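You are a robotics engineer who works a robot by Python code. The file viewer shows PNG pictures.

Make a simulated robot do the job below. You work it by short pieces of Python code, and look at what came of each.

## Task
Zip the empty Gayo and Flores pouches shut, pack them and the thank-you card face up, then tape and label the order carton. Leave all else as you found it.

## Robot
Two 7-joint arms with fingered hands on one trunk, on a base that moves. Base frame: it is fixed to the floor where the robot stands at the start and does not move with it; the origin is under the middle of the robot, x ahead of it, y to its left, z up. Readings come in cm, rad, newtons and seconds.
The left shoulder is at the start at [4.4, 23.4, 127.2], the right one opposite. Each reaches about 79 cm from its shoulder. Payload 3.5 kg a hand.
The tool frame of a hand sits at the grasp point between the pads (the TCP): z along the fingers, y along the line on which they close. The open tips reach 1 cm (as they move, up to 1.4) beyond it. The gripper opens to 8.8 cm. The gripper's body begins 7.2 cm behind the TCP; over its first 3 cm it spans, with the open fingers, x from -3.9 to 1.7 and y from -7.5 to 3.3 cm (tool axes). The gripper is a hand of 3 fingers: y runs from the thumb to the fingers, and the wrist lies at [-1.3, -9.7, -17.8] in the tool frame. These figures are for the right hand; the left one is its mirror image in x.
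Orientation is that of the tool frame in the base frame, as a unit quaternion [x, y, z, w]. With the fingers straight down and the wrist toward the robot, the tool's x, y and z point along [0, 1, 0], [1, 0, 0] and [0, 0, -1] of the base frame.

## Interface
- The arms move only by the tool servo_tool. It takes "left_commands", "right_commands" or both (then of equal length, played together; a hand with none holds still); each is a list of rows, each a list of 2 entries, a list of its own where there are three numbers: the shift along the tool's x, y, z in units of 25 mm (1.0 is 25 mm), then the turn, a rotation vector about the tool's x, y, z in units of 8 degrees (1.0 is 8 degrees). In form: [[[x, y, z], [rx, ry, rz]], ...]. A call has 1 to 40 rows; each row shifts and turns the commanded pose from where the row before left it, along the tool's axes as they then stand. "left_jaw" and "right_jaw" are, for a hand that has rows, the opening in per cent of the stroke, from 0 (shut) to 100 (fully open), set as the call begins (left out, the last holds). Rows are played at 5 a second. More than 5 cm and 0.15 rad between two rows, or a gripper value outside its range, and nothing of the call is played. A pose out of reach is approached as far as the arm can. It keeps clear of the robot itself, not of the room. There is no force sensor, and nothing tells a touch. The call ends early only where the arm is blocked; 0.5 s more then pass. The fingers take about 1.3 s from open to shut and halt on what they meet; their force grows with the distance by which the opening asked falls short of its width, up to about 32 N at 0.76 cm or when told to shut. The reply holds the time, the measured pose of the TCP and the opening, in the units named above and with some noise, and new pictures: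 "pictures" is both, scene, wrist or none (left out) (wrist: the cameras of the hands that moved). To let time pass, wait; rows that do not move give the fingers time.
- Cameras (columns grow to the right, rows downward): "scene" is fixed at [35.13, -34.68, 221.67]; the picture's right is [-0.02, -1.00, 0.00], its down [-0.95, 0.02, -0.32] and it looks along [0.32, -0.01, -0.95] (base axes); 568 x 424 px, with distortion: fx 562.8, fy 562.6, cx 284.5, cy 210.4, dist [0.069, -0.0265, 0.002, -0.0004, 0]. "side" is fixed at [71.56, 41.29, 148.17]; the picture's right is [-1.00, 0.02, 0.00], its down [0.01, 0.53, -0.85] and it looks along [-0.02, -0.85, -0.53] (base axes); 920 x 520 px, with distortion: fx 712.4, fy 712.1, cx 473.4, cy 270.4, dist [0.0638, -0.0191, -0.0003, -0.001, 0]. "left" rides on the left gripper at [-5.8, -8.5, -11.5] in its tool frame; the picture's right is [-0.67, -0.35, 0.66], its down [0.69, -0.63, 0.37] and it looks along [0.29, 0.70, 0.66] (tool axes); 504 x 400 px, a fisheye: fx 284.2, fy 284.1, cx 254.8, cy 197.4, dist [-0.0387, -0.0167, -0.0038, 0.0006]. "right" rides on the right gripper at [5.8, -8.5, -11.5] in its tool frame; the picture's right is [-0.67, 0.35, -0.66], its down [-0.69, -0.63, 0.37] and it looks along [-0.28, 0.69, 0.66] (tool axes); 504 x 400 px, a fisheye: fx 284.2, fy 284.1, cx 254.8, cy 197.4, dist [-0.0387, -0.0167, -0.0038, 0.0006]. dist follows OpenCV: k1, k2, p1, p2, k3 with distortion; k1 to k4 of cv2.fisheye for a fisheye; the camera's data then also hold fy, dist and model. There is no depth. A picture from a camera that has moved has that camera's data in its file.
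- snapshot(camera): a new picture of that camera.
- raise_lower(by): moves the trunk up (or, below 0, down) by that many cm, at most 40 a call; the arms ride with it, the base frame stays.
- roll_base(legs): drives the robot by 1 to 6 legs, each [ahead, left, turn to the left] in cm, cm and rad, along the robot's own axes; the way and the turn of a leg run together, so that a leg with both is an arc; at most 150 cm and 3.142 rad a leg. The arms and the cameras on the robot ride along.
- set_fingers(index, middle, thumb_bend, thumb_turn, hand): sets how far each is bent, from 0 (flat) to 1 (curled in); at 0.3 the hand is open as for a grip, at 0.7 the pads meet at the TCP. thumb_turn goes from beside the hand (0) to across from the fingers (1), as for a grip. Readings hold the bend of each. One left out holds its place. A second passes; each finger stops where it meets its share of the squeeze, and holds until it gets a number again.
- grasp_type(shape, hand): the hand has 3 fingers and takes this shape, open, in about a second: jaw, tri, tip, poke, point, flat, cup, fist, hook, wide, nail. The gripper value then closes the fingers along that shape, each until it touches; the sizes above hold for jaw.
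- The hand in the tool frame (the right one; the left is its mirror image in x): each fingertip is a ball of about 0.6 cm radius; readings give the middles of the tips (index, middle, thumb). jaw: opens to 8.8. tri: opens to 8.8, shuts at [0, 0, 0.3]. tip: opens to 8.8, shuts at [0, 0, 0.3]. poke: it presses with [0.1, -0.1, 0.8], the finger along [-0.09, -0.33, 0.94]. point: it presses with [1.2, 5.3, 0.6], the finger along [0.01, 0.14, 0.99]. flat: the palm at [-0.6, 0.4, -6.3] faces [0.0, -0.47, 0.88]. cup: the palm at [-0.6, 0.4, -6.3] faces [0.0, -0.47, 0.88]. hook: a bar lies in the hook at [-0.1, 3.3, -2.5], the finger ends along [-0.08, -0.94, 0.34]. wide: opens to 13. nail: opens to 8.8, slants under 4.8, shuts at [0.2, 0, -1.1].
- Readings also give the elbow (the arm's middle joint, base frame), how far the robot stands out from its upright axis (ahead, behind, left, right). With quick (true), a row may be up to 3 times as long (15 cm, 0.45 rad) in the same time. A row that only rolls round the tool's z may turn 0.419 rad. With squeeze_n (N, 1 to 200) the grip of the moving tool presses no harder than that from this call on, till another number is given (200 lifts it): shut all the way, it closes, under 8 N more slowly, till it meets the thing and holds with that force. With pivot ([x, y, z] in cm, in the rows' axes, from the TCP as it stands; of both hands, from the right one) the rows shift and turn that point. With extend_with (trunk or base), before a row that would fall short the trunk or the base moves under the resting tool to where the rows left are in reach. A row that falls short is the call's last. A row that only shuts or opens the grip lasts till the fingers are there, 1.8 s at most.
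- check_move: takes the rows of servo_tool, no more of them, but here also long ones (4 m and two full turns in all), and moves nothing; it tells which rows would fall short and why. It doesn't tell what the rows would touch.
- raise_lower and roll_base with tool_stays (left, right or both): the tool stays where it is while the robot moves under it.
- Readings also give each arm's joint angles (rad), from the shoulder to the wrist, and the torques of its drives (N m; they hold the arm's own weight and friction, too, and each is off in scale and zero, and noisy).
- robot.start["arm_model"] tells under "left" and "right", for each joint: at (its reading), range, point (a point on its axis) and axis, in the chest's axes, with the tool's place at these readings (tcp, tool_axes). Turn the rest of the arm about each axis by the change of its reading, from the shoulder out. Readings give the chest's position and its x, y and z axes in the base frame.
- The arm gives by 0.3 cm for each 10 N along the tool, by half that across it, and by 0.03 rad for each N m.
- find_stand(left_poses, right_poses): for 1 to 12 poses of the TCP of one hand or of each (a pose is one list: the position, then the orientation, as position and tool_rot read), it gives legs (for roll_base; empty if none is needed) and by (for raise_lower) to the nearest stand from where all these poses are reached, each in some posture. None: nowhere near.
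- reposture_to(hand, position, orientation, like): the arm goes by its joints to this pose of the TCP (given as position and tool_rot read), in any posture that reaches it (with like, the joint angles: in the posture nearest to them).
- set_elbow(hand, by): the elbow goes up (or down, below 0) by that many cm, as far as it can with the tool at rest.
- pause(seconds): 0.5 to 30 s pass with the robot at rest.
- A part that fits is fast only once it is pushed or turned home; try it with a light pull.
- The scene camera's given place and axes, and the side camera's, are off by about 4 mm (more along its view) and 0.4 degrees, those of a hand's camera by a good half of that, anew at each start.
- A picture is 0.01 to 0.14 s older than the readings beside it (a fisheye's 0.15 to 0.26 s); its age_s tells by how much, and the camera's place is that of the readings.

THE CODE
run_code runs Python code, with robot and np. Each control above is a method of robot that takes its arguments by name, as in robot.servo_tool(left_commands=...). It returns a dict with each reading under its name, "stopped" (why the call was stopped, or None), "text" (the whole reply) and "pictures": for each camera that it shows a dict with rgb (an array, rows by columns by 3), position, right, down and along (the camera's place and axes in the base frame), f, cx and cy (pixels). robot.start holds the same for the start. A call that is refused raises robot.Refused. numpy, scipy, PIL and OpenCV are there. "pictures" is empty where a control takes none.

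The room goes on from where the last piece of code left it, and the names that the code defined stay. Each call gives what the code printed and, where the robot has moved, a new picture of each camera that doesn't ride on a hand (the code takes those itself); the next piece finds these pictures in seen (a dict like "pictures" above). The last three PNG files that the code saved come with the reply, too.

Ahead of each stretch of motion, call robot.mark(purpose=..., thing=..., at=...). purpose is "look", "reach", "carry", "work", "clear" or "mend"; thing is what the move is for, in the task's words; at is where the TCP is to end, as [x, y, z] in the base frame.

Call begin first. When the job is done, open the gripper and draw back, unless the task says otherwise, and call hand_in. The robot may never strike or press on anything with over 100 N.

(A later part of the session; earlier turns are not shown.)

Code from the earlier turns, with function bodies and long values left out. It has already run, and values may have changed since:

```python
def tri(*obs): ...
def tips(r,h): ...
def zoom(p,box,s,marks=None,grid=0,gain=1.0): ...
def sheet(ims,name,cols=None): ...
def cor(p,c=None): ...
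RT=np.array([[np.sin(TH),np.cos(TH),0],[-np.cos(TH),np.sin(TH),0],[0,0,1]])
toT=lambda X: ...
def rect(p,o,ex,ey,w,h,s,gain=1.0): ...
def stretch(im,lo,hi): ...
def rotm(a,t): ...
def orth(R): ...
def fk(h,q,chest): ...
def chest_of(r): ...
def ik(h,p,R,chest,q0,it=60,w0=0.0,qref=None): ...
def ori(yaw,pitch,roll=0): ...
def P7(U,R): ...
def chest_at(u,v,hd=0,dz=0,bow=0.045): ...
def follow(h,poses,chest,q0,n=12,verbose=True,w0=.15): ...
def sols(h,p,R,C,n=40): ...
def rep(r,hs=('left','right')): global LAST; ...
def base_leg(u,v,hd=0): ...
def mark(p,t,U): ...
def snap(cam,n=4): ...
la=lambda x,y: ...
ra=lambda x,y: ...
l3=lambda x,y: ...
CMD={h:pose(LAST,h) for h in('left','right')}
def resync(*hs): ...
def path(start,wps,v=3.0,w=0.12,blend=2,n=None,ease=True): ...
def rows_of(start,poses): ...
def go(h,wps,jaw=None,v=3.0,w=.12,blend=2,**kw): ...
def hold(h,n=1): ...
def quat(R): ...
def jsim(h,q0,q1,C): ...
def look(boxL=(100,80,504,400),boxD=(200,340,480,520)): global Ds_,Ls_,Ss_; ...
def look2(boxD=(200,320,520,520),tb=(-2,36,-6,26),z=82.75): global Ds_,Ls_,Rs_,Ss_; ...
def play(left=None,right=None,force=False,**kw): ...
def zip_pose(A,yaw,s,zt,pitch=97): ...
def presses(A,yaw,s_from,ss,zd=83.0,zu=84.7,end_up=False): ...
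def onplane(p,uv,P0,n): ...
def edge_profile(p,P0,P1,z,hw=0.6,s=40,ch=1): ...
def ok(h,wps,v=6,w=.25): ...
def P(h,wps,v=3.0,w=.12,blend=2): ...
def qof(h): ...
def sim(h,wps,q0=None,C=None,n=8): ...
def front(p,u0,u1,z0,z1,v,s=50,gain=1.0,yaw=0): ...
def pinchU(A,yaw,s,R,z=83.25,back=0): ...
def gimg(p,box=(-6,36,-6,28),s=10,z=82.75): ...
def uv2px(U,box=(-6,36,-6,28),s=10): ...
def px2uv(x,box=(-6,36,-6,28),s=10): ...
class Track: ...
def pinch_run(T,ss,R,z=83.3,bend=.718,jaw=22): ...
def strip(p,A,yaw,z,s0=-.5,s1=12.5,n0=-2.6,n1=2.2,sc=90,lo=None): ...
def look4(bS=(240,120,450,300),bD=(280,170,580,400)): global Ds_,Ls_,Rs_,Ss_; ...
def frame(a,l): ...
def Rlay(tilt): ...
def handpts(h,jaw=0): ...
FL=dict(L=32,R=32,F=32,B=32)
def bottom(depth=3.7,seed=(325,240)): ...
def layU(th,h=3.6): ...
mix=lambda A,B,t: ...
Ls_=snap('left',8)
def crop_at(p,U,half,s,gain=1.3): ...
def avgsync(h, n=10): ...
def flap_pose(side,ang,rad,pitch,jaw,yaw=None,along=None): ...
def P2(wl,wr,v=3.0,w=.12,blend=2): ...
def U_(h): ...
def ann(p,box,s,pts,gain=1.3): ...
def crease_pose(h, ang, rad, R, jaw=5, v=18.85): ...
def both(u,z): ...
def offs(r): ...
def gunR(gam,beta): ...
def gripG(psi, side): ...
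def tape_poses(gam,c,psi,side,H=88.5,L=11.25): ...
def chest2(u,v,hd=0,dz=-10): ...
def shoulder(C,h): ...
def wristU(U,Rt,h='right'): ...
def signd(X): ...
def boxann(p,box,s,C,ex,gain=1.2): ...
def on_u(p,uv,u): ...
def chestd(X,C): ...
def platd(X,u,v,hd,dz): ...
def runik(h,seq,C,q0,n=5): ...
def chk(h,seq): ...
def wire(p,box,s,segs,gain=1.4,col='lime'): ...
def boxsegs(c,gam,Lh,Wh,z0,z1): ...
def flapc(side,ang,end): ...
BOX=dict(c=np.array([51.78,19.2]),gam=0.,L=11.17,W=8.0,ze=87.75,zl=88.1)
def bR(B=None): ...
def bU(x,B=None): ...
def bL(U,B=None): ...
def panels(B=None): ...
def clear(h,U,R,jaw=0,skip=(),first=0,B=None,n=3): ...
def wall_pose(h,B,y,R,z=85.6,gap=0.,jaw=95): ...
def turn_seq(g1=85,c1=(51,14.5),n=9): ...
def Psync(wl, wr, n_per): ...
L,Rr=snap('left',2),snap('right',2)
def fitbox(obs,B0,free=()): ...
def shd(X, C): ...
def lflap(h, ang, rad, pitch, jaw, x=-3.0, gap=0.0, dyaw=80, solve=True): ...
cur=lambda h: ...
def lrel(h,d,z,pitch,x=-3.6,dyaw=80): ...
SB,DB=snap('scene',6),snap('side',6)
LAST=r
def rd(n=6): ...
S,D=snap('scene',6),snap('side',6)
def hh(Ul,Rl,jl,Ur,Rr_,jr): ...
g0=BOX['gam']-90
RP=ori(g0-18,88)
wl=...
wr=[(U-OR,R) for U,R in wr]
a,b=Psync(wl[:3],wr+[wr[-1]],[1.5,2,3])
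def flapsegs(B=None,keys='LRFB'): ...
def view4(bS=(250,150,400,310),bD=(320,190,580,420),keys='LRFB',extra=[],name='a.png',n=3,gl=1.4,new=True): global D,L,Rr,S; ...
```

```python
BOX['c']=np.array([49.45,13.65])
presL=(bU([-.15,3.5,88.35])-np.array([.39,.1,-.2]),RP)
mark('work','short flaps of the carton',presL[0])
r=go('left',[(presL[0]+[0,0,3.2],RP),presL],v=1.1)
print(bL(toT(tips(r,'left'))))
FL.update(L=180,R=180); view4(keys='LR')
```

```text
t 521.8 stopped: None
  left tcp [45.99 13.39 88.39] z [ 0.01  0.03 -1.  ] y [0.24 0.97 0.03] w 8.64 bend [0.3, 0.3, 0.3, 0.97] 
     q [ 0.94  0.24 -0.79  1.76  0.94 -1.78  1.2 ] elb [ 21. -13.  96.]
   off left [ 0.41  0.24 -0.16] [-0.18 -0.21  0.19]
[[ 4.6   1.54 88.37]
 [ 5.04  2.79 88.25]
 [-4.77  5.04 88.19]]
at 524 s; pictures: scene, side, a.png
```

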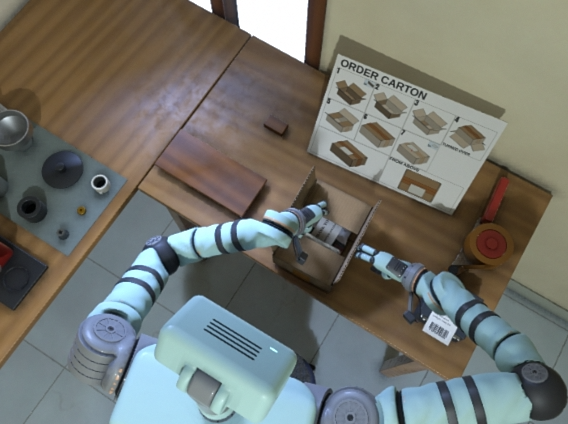

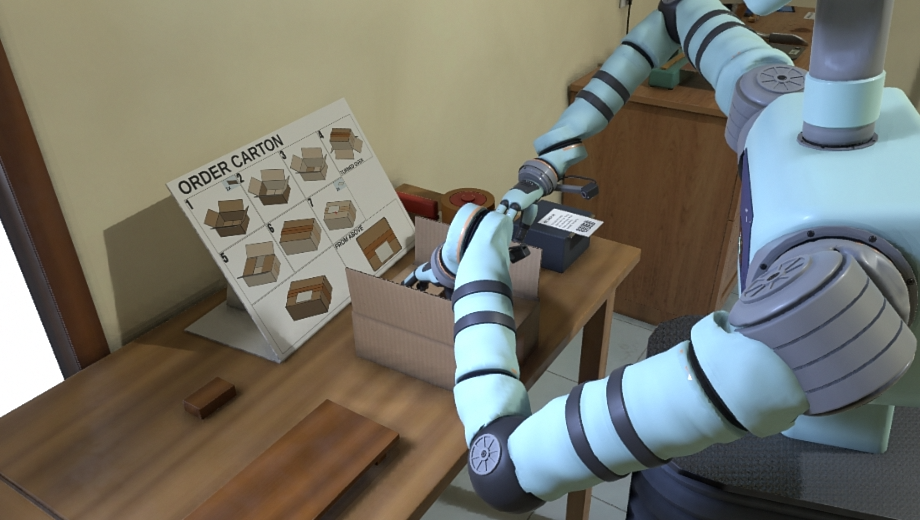

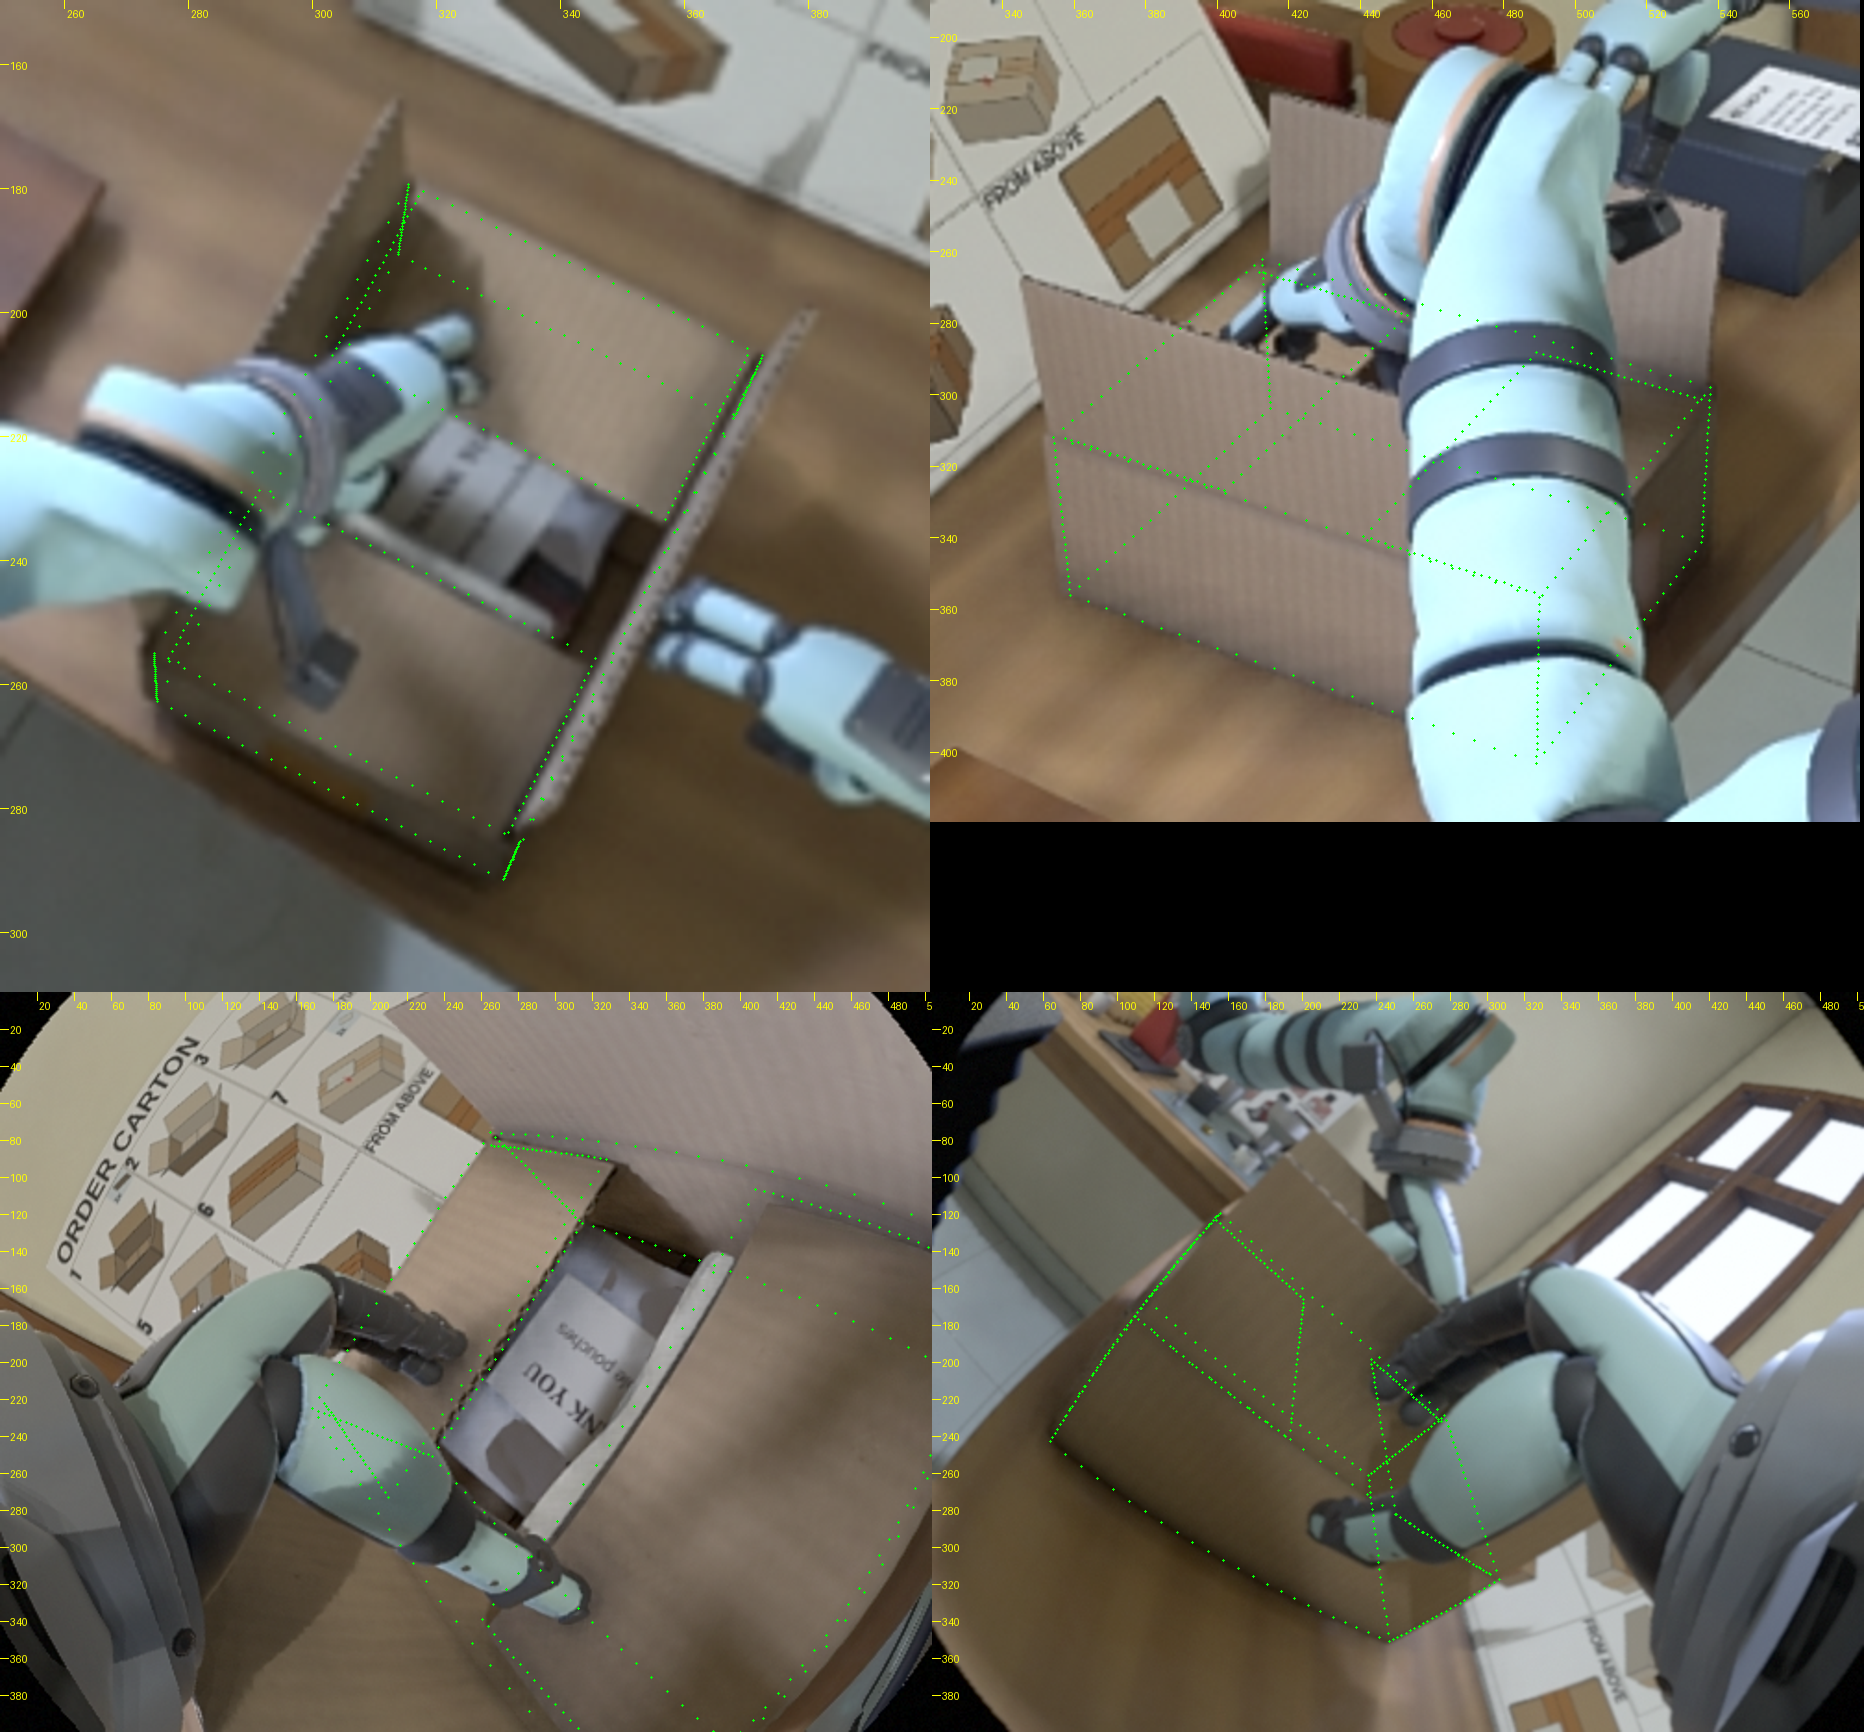

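```python
S,L=snap('scene',8),snap('left',4)
sheet([zoom(SB,(280,190,375,270),9,None,10,1.7),zoom(S,(280,190,375,270),9,None,10,1.7),zoom(L,(210,60,440,340),3.6,None,20,1.6),zoom(Ls_,(210,60,440,340),3.6,None,20,1.6)],'b.png',2)
```

```text
at 529 s; pictures: b.png
```

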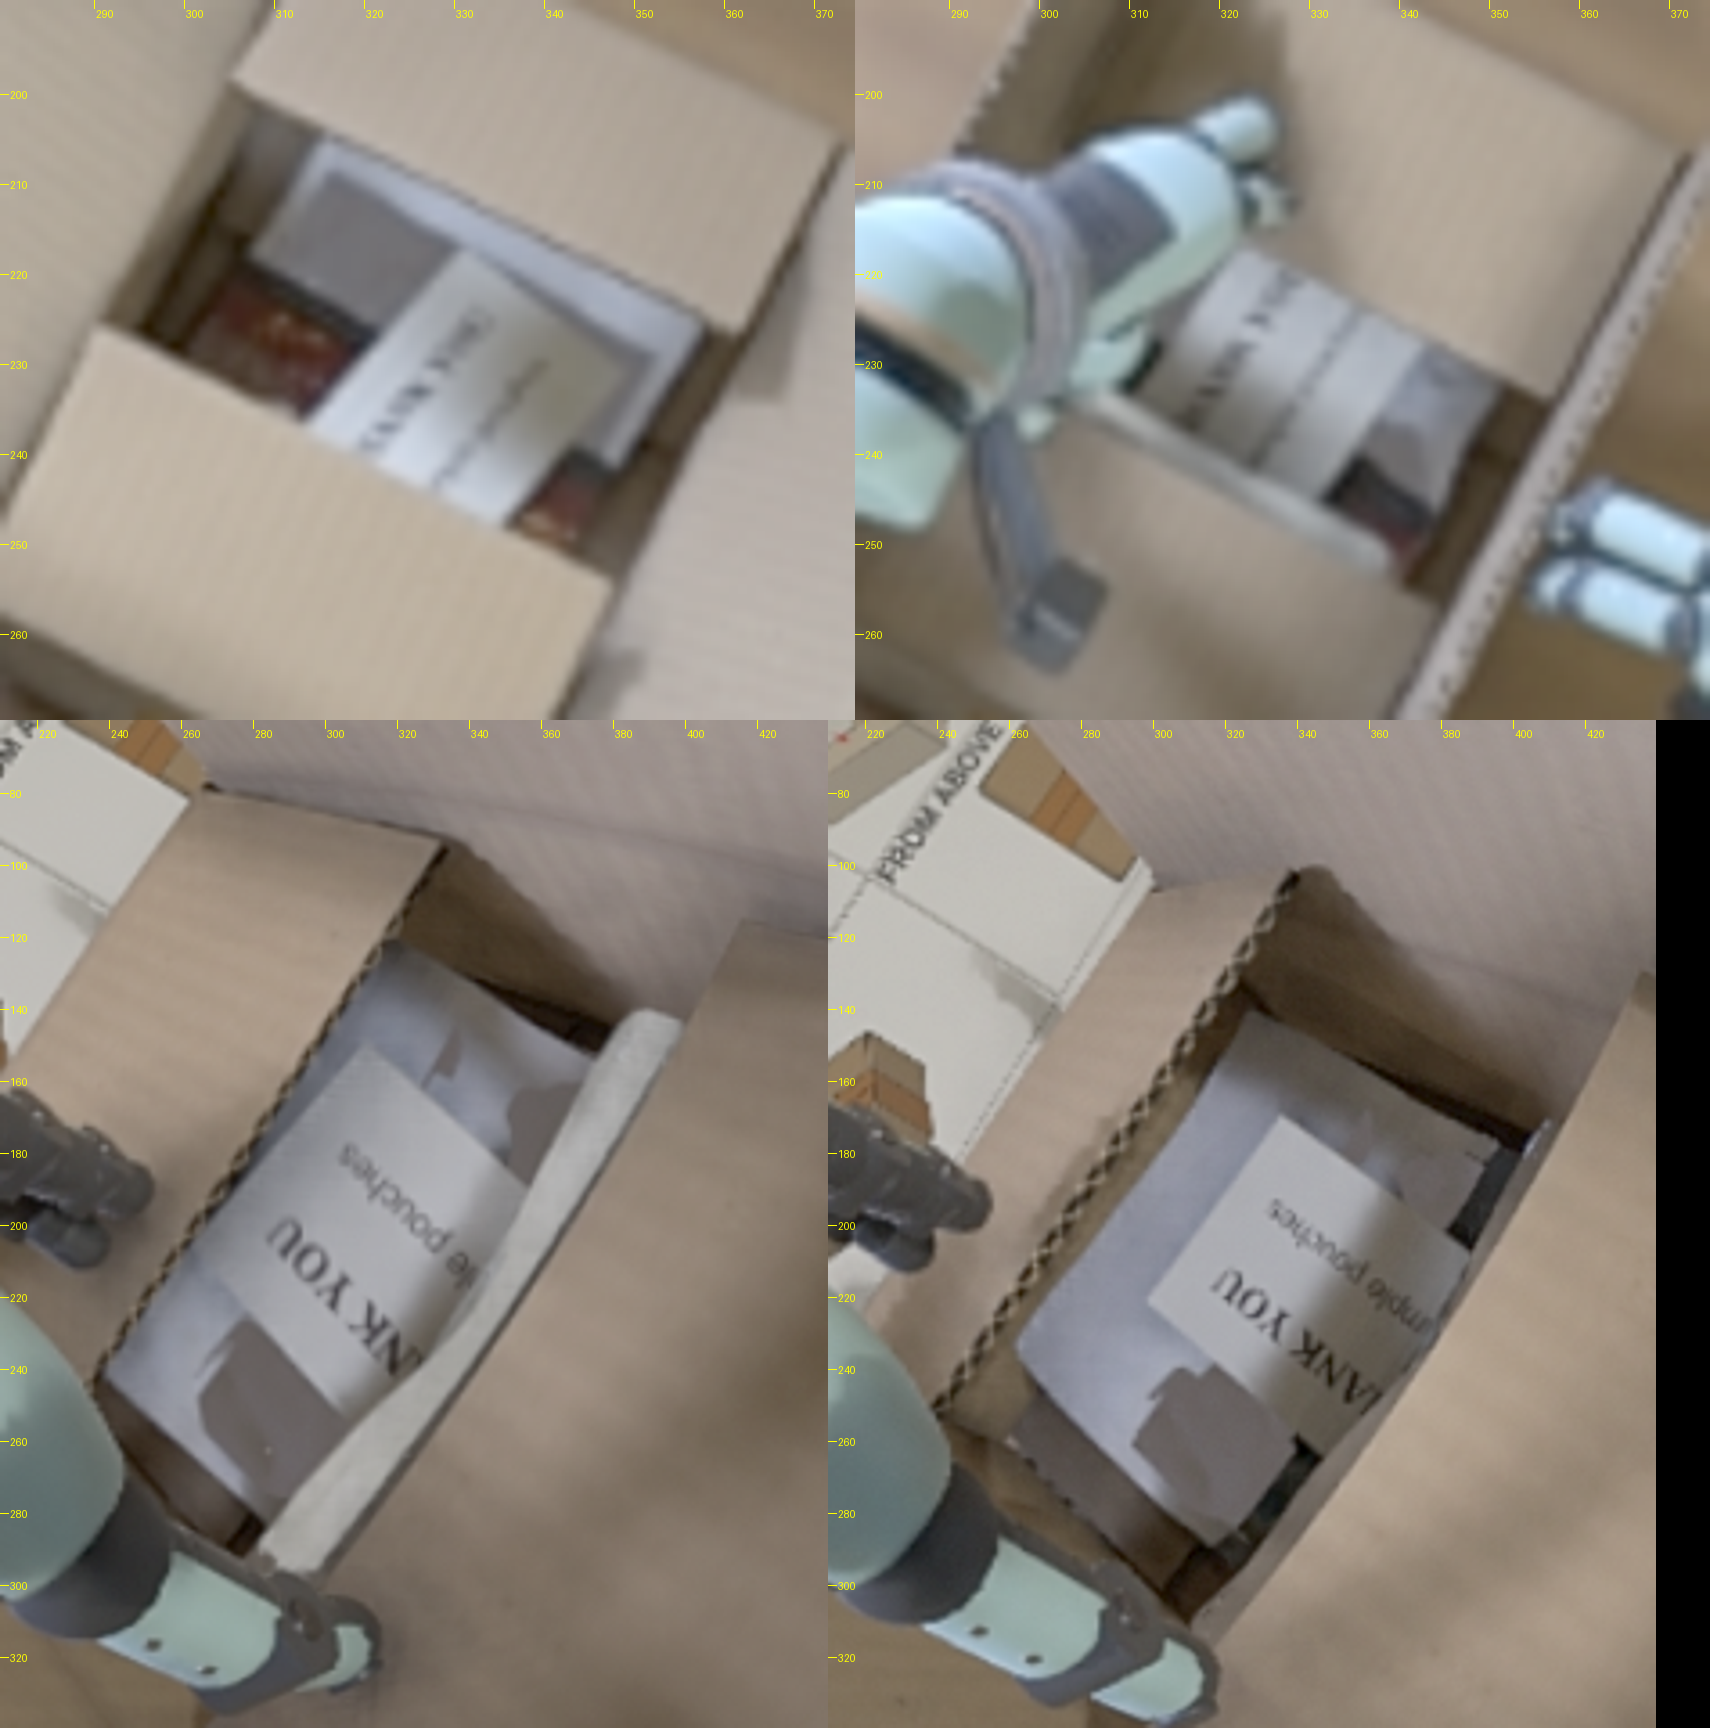

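```python
def T3(*obs):
    X,e=tri(*[(cor(p),np.array(uv,float)) for p,uv in obs]); return bL(toT(X)).round(1),e
print('strip right end',T3((S,(338.5,251.5)),(L,(388,141))))
print('card far right corner',T3((L,(311.5,150)),(Ls_,(335.5,169.5))))
print('card far left corner',T3((L,(265,205)),(Ls_,(298.5,222))))
print('near flap tip corner',T3((S,(345,257)),(L,(416,114))))
# is anything still moving?
A=[snap('left',1) for i in range(3)]
print([np.abs(A[i]['rgb'].astype(float)-L['rgb'])[100:300,240:410].mean().round(2) for i in range(3)])
S2=snap('scene',2); print(robot.snapshot(camera='scene')['text'])
```

```text
strip right end (array([-2.8, -5.4, 87.1]), [0.5, 2.1])
card far right corner (array([10.9, -5.7, 78.5]), [0.9, 0.8])
card far left corner (array([ 7.7,  1.7, 82.8]), [1.5, 1.4])
near flap tip corner (array([-3.5, -7.5, 87.1]), [0.3, 1.4])
[np.float64(6.3), np.float64(6.78), np.float64(5.8)]
taken
at 532 s; pictures: none, as the robot has not moved
```

```python
R1_=ori(g0-10,95)
U1=bU([-1.0,1.5,93.2])
mark('mend','Flores pouch',U1)
r=go('left',[(toT(CMD['left'][0])+[0,0,3.4],RP),(U1,R1_)],v=1.4)
S,L,D=snap('scene',6),snap('left',4),snap('side',2)
sheet([zoom(S,(265,165,385,295),7.5,None,10,1.6),zoom(L,(180,20,480,380),2.9,None,20,1.6)],'c.png',2)
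```

```text
t 534.1 stopped: None
  left tcp [48.19 12.67 92.85] z [-0.01 -0.09 -1.  ] y [ 0.1   0.99 -0.09] w 8.58 bend [0.3, 0.3, 0.28, 0.97] 
     q [ 1.15  0.19 -0.82  1.7   1.24 -2.09  1.59] elb [ 23.  -9. 100.]
   off left [ 0.17  0.13 -0.35] [-0.29 -0.13  0.11]
at 536 s; pictures: scene, side, c.png
```

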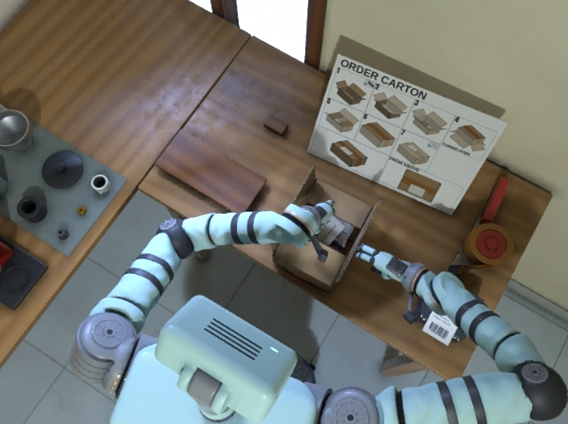

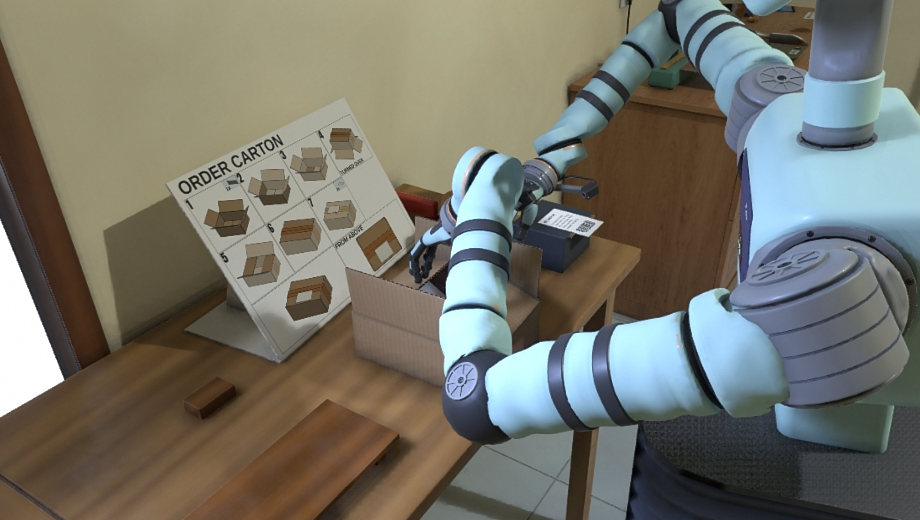

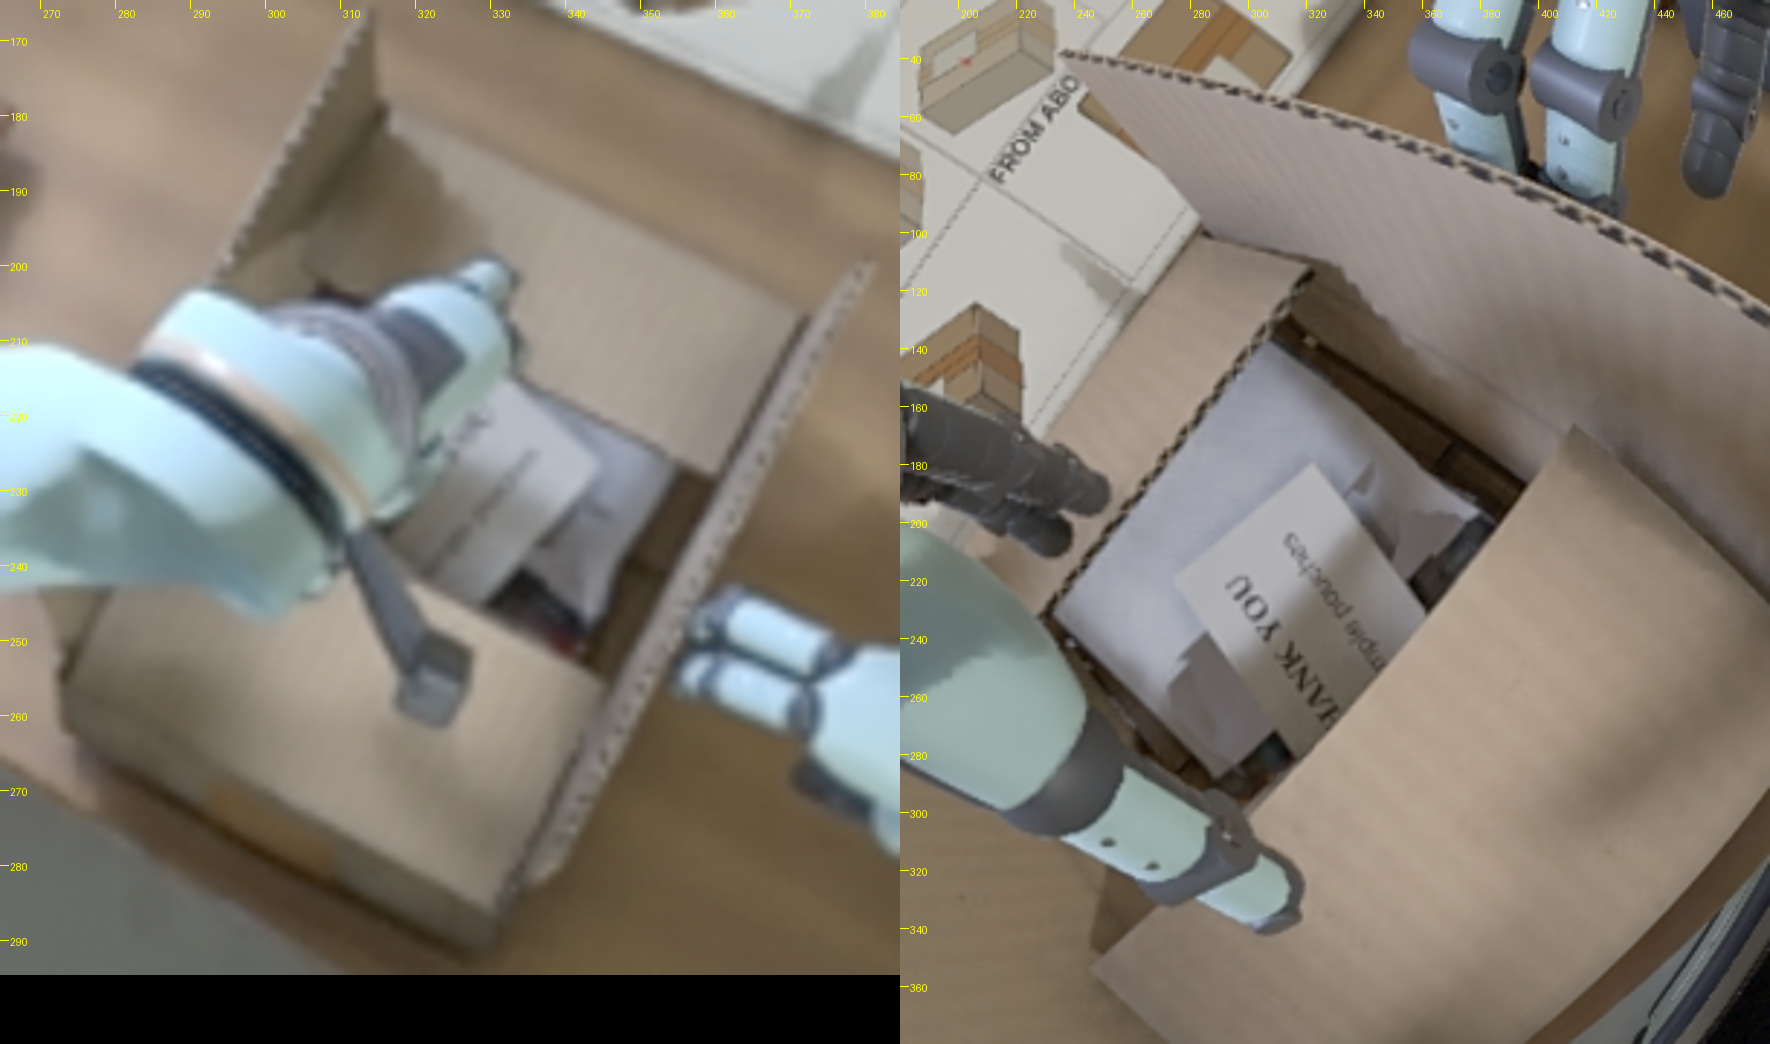

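```python
print(T3((S,(345,257)),(L,(413,167))))
RH=ori(g0-8,104)
def tipat(x,z,R,y=.3,ty=1.0): return bU([x,y,z])-RT.T@R@np.array([.2,ty,.3])-np.array([.2,.1,-.3])
def nf(al,r=6.1): a=np.radians(al); return (-11+r*np.cos(a)+.8*np.sin(a),87.75+r*np.sin(a)-.8*np.cos(a))
w1=[(tipat(-2.0,91.8,RH),RH),(tipat(-2.1,88.5,RH),RH,1.2),(tipat(-5.0,88.5,RH),RH,1.0)]
w2=[(tipat(*nf(al),RH),RH,1.1) for al in(25,45,70)]+[(tipat(*nf(95),ori(g0-8,100)),ori(g0-8,100),1.1),(tipat(*nf(118),ori(g0-8,96)),ori(g0-8,96),1.1)]
print(ok('left',w1+w2))
r=robot.set_fingers(index=.67,middle=.67,thumb_bend=.2,hand='left'); LAST=r; print(r['left_fingertips'])
r=go('left',w1,v=1.5,blend=1); print(bL(toT(tips(r,'left'))))
S,L=snap('scene',4),snap('left',3)
sheet([zoom(S,(265,165,385,295),7.5,None,10,1.6),zoom(L,(150,20,500,380),2.7,None,20,1.6)],'b.png',2)
```

```text
(array([-4.3, -7.5, 90.7]), [0.2, 0.9])
(True, [1, 2, 3, 4, 5, 6, 7, 8], 'every row is in reach')
[[-0.43, 0.91, 0.38], [0.83, 1.12, 0.38], [0.05, -5.69, -0.16]]
t 541.5 stopped: None
  left tcp [49.8   7.61 89.17] z [-0.01 -0.24 -0.97] y [ 0.07  0.97 -0.24] w 5.16 bend [0.67, 0.67, 0.21, 0.97] 
     q [ 1.19  0.24 -1.    1.74  1.42 -2.1   1.82] elb [ 23.  -9. 102.]
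   off left [ 0.36 -0.02 -0.16] [ 0.01 -0.25  0.03]
[[ -5.28  -0.59  88.63]
 [ -5.06   0.84  88.65]
 [-11.47   0.89  90.7 ]]
at 542 s; pictures: scene, side, b.png
```

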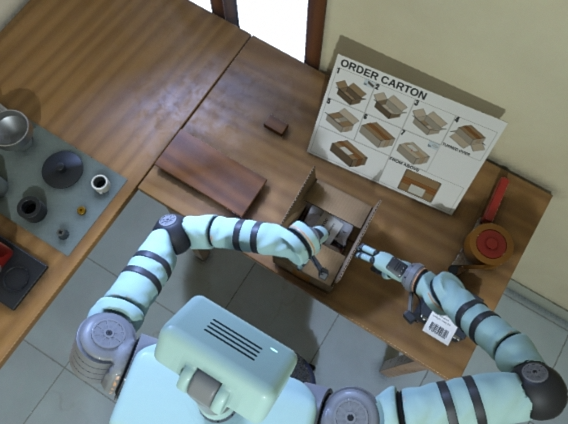

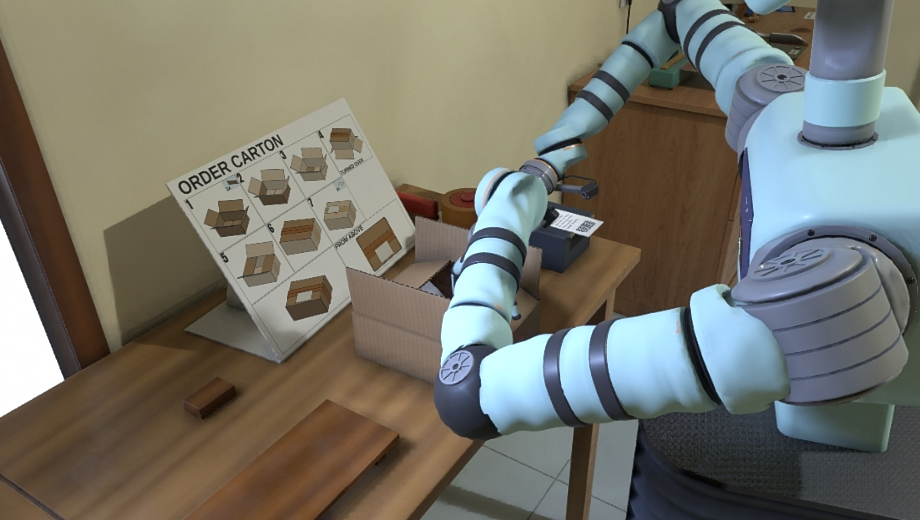

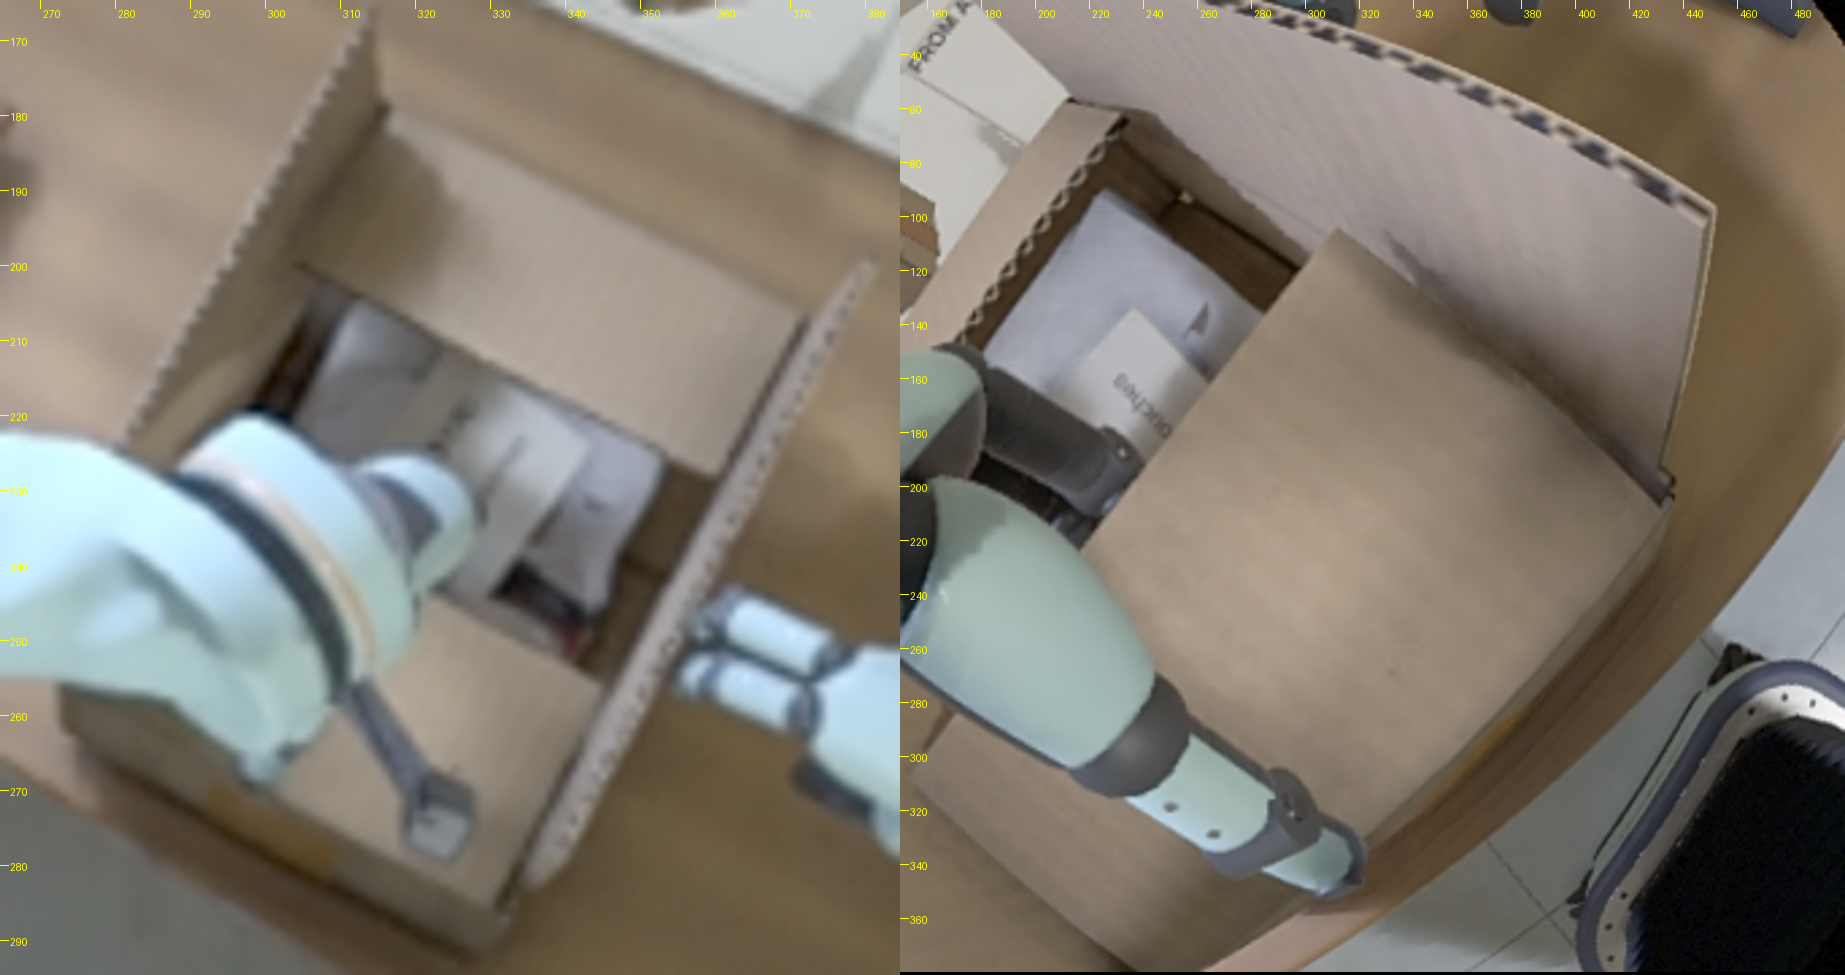

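```python
r=go('left',w2,blend=1); print(bL(toT(tips(r,'left'))))
S,L,D=snap('scene',4),snap('left',3),snap('side',2)
sheet([zoom(S,(255,165,385,305),7,None,10,1.6),zoom(L,(100,0,500,400),2.45,None,20,1.6)],'c.png',2)
```

```text
t 547.5 stopped: None
  left tcp [50.31 -0.24 93.89] z [ 0.   -0.1  -0.99] y [ 0.07  0.99 -0.1 ] w 4.72 bend [0.7, 0.67, 0.2, 0.97] 
     q [ 1.31  0.33 -1.13  2.15  1.61 -2.33  2.34] elb [ 20.  -7. 105.]
   off left [ 0.3   0.33 -0.32] [-0.03 -0.47  0.18]
[[-13.51  -0.58  93.48]
 [-12.89   0.99  93.33]
 [-19.5    0.94  94.64]]
at 548 s; pictures: scene, side, c.png
```

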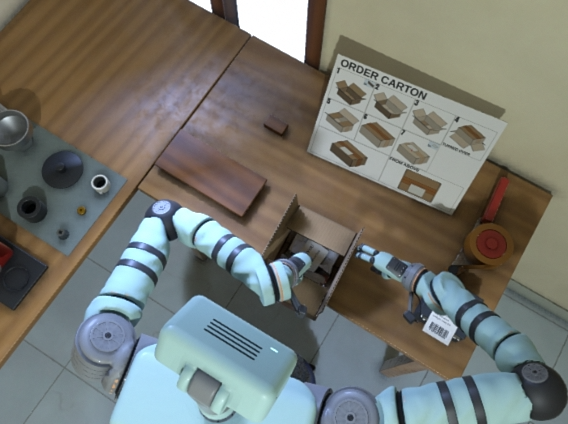

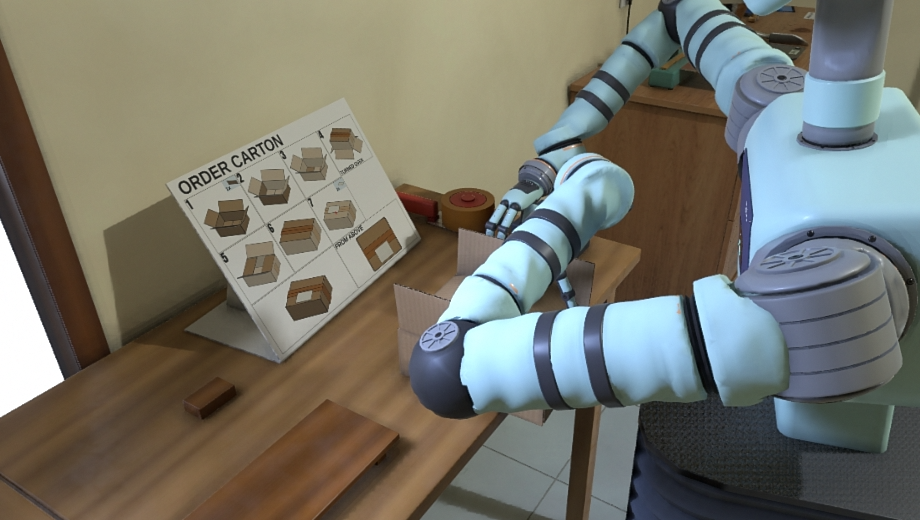

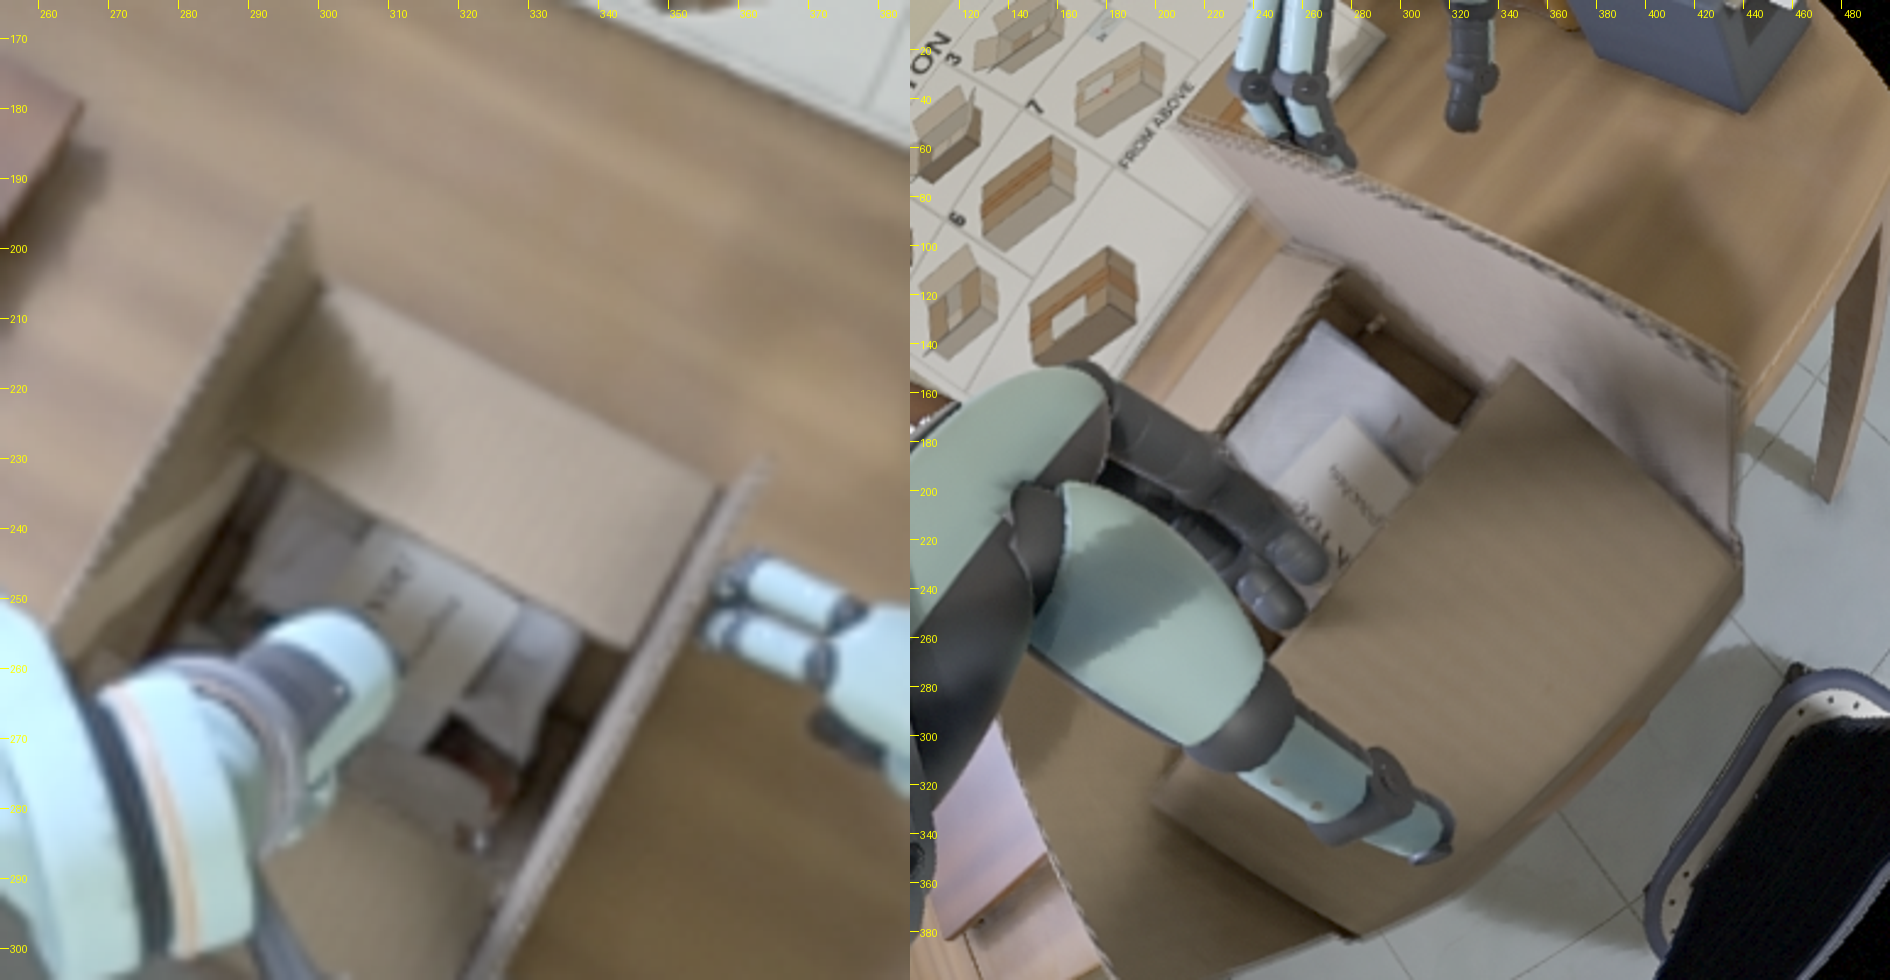

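```python
L1_=snap('left',1); S1_=snap('scene',1)
sheet([zoom(S1_,(240,175,385,335),6,None,10,1.6),zoom(L1_,(100,0,500,400),2.45,None,20,1.6)],'b.png',2)
```

```text
at 551 s; pictures: b.png
```

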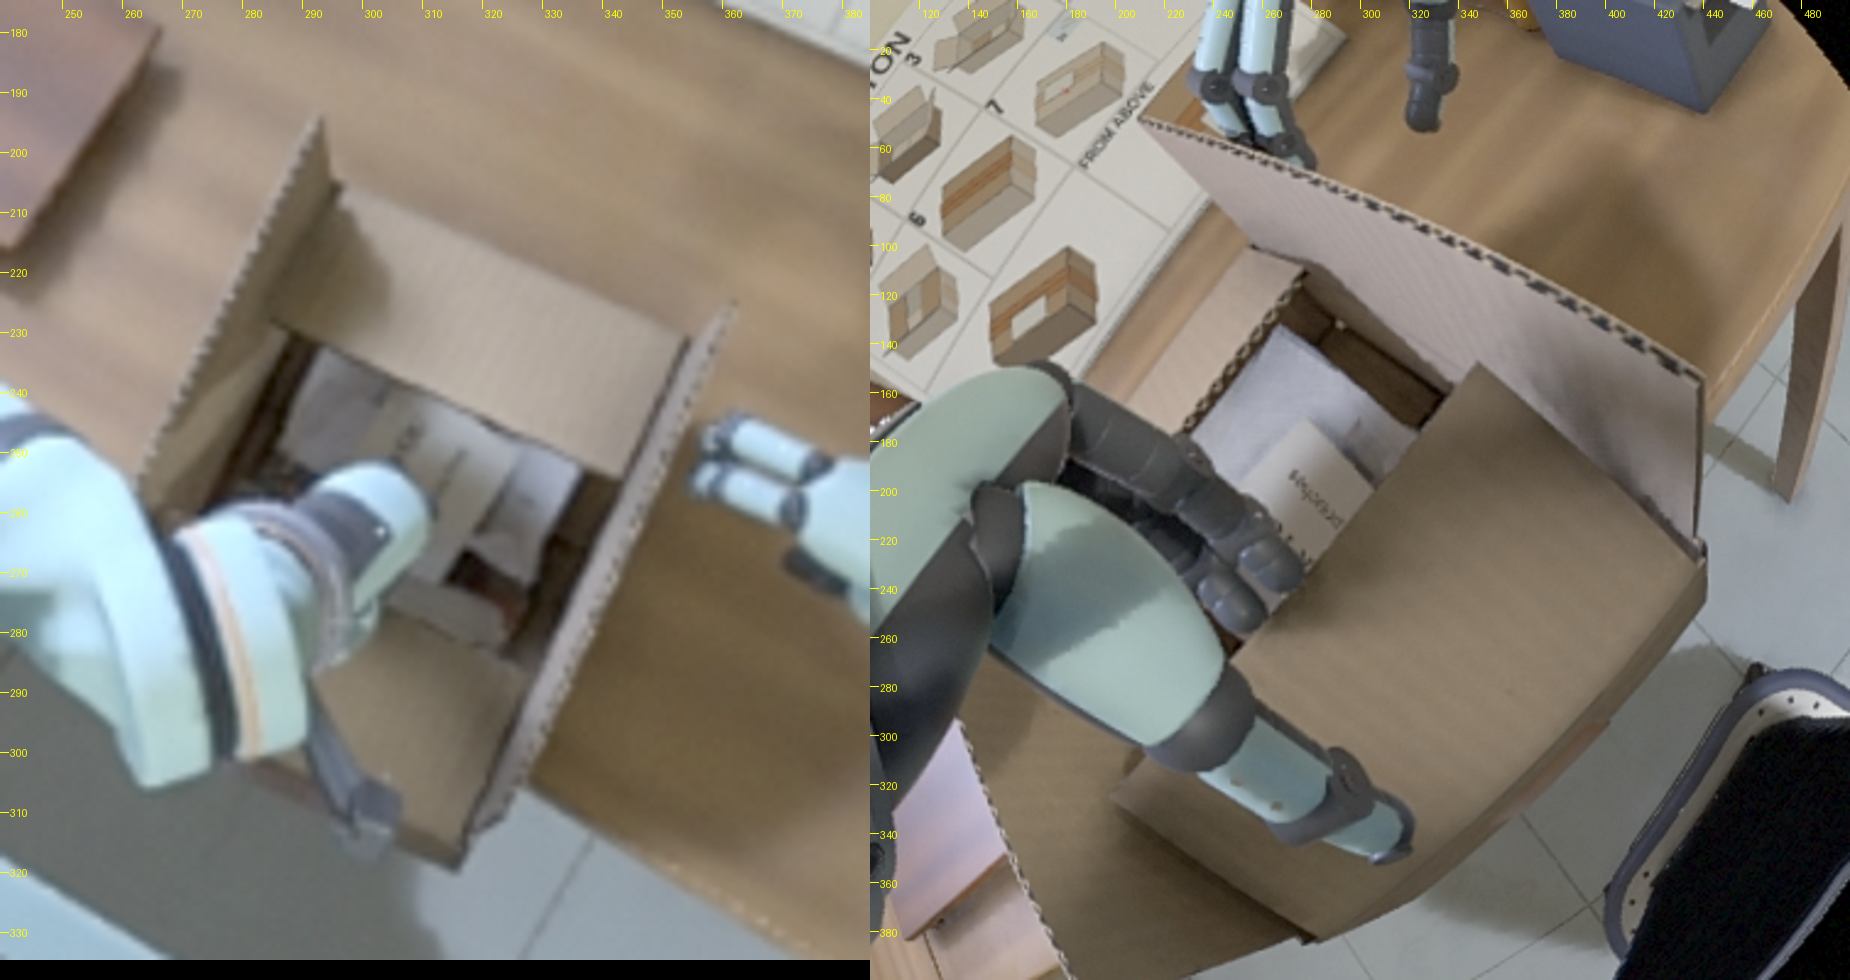

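```python
S,D,L,Rr=snap('scene',4),snap('side',2),snap('left',2),snap('right',2)
obs=[(S,(295.5,205),(1,1,'zl')),(S,(354.5,231),(1,-1,'zl')),(S,(318,314),(-1,-1,'zl')),(S,(316,320),(-1,-1,79.85)),(L,(441,226),(-1,-1,'zl')),(L,(255,101),(1,-1,'zl')),(D,(402,375),(1,1,79.85)),(D,(543,424),(-1,1,79.85))]
B,e=fitbox(obs,dict(BOX,c=np.array([50,6.]))); print(B,e); BOX.update(B)
print('right flap far tip',T3((S,(362,225)),(L,(210,48))),'near tip',T3((S,(324,311)),(L,(440,154))),'near flap corner',T3((S,(327,287)),(L,(349,147))))
FL.update(L=135,R=160,F=84,B=84)
view4((240,175,390,335),(360,200,640,440),new=False)
```

```text
{'c': array([49.43,  5.14]), 'gam': np.float64(95.04408110971629), 'L': 11.17, 'W': 8.0, 'ze': 87.75, 'zl': 88.1} [ 1.6  1.3  0.8  2.8 -1.7  1.6 -1.5  0.2 -2.9 -1.2 -0.8 -1.2  1.6  1.3  1.7  1.4]
right flap far tip (array([11.2, -8.9, 96.1]), [1.4, 3.4]) near tip (array([-10.7,  -9.2,  95.7]), [0.3, 1.4]) near flap corner (array([-5. , -7.6, 92.7]), [0.9, 3.5])
at 554 s; pictures: a.png
```

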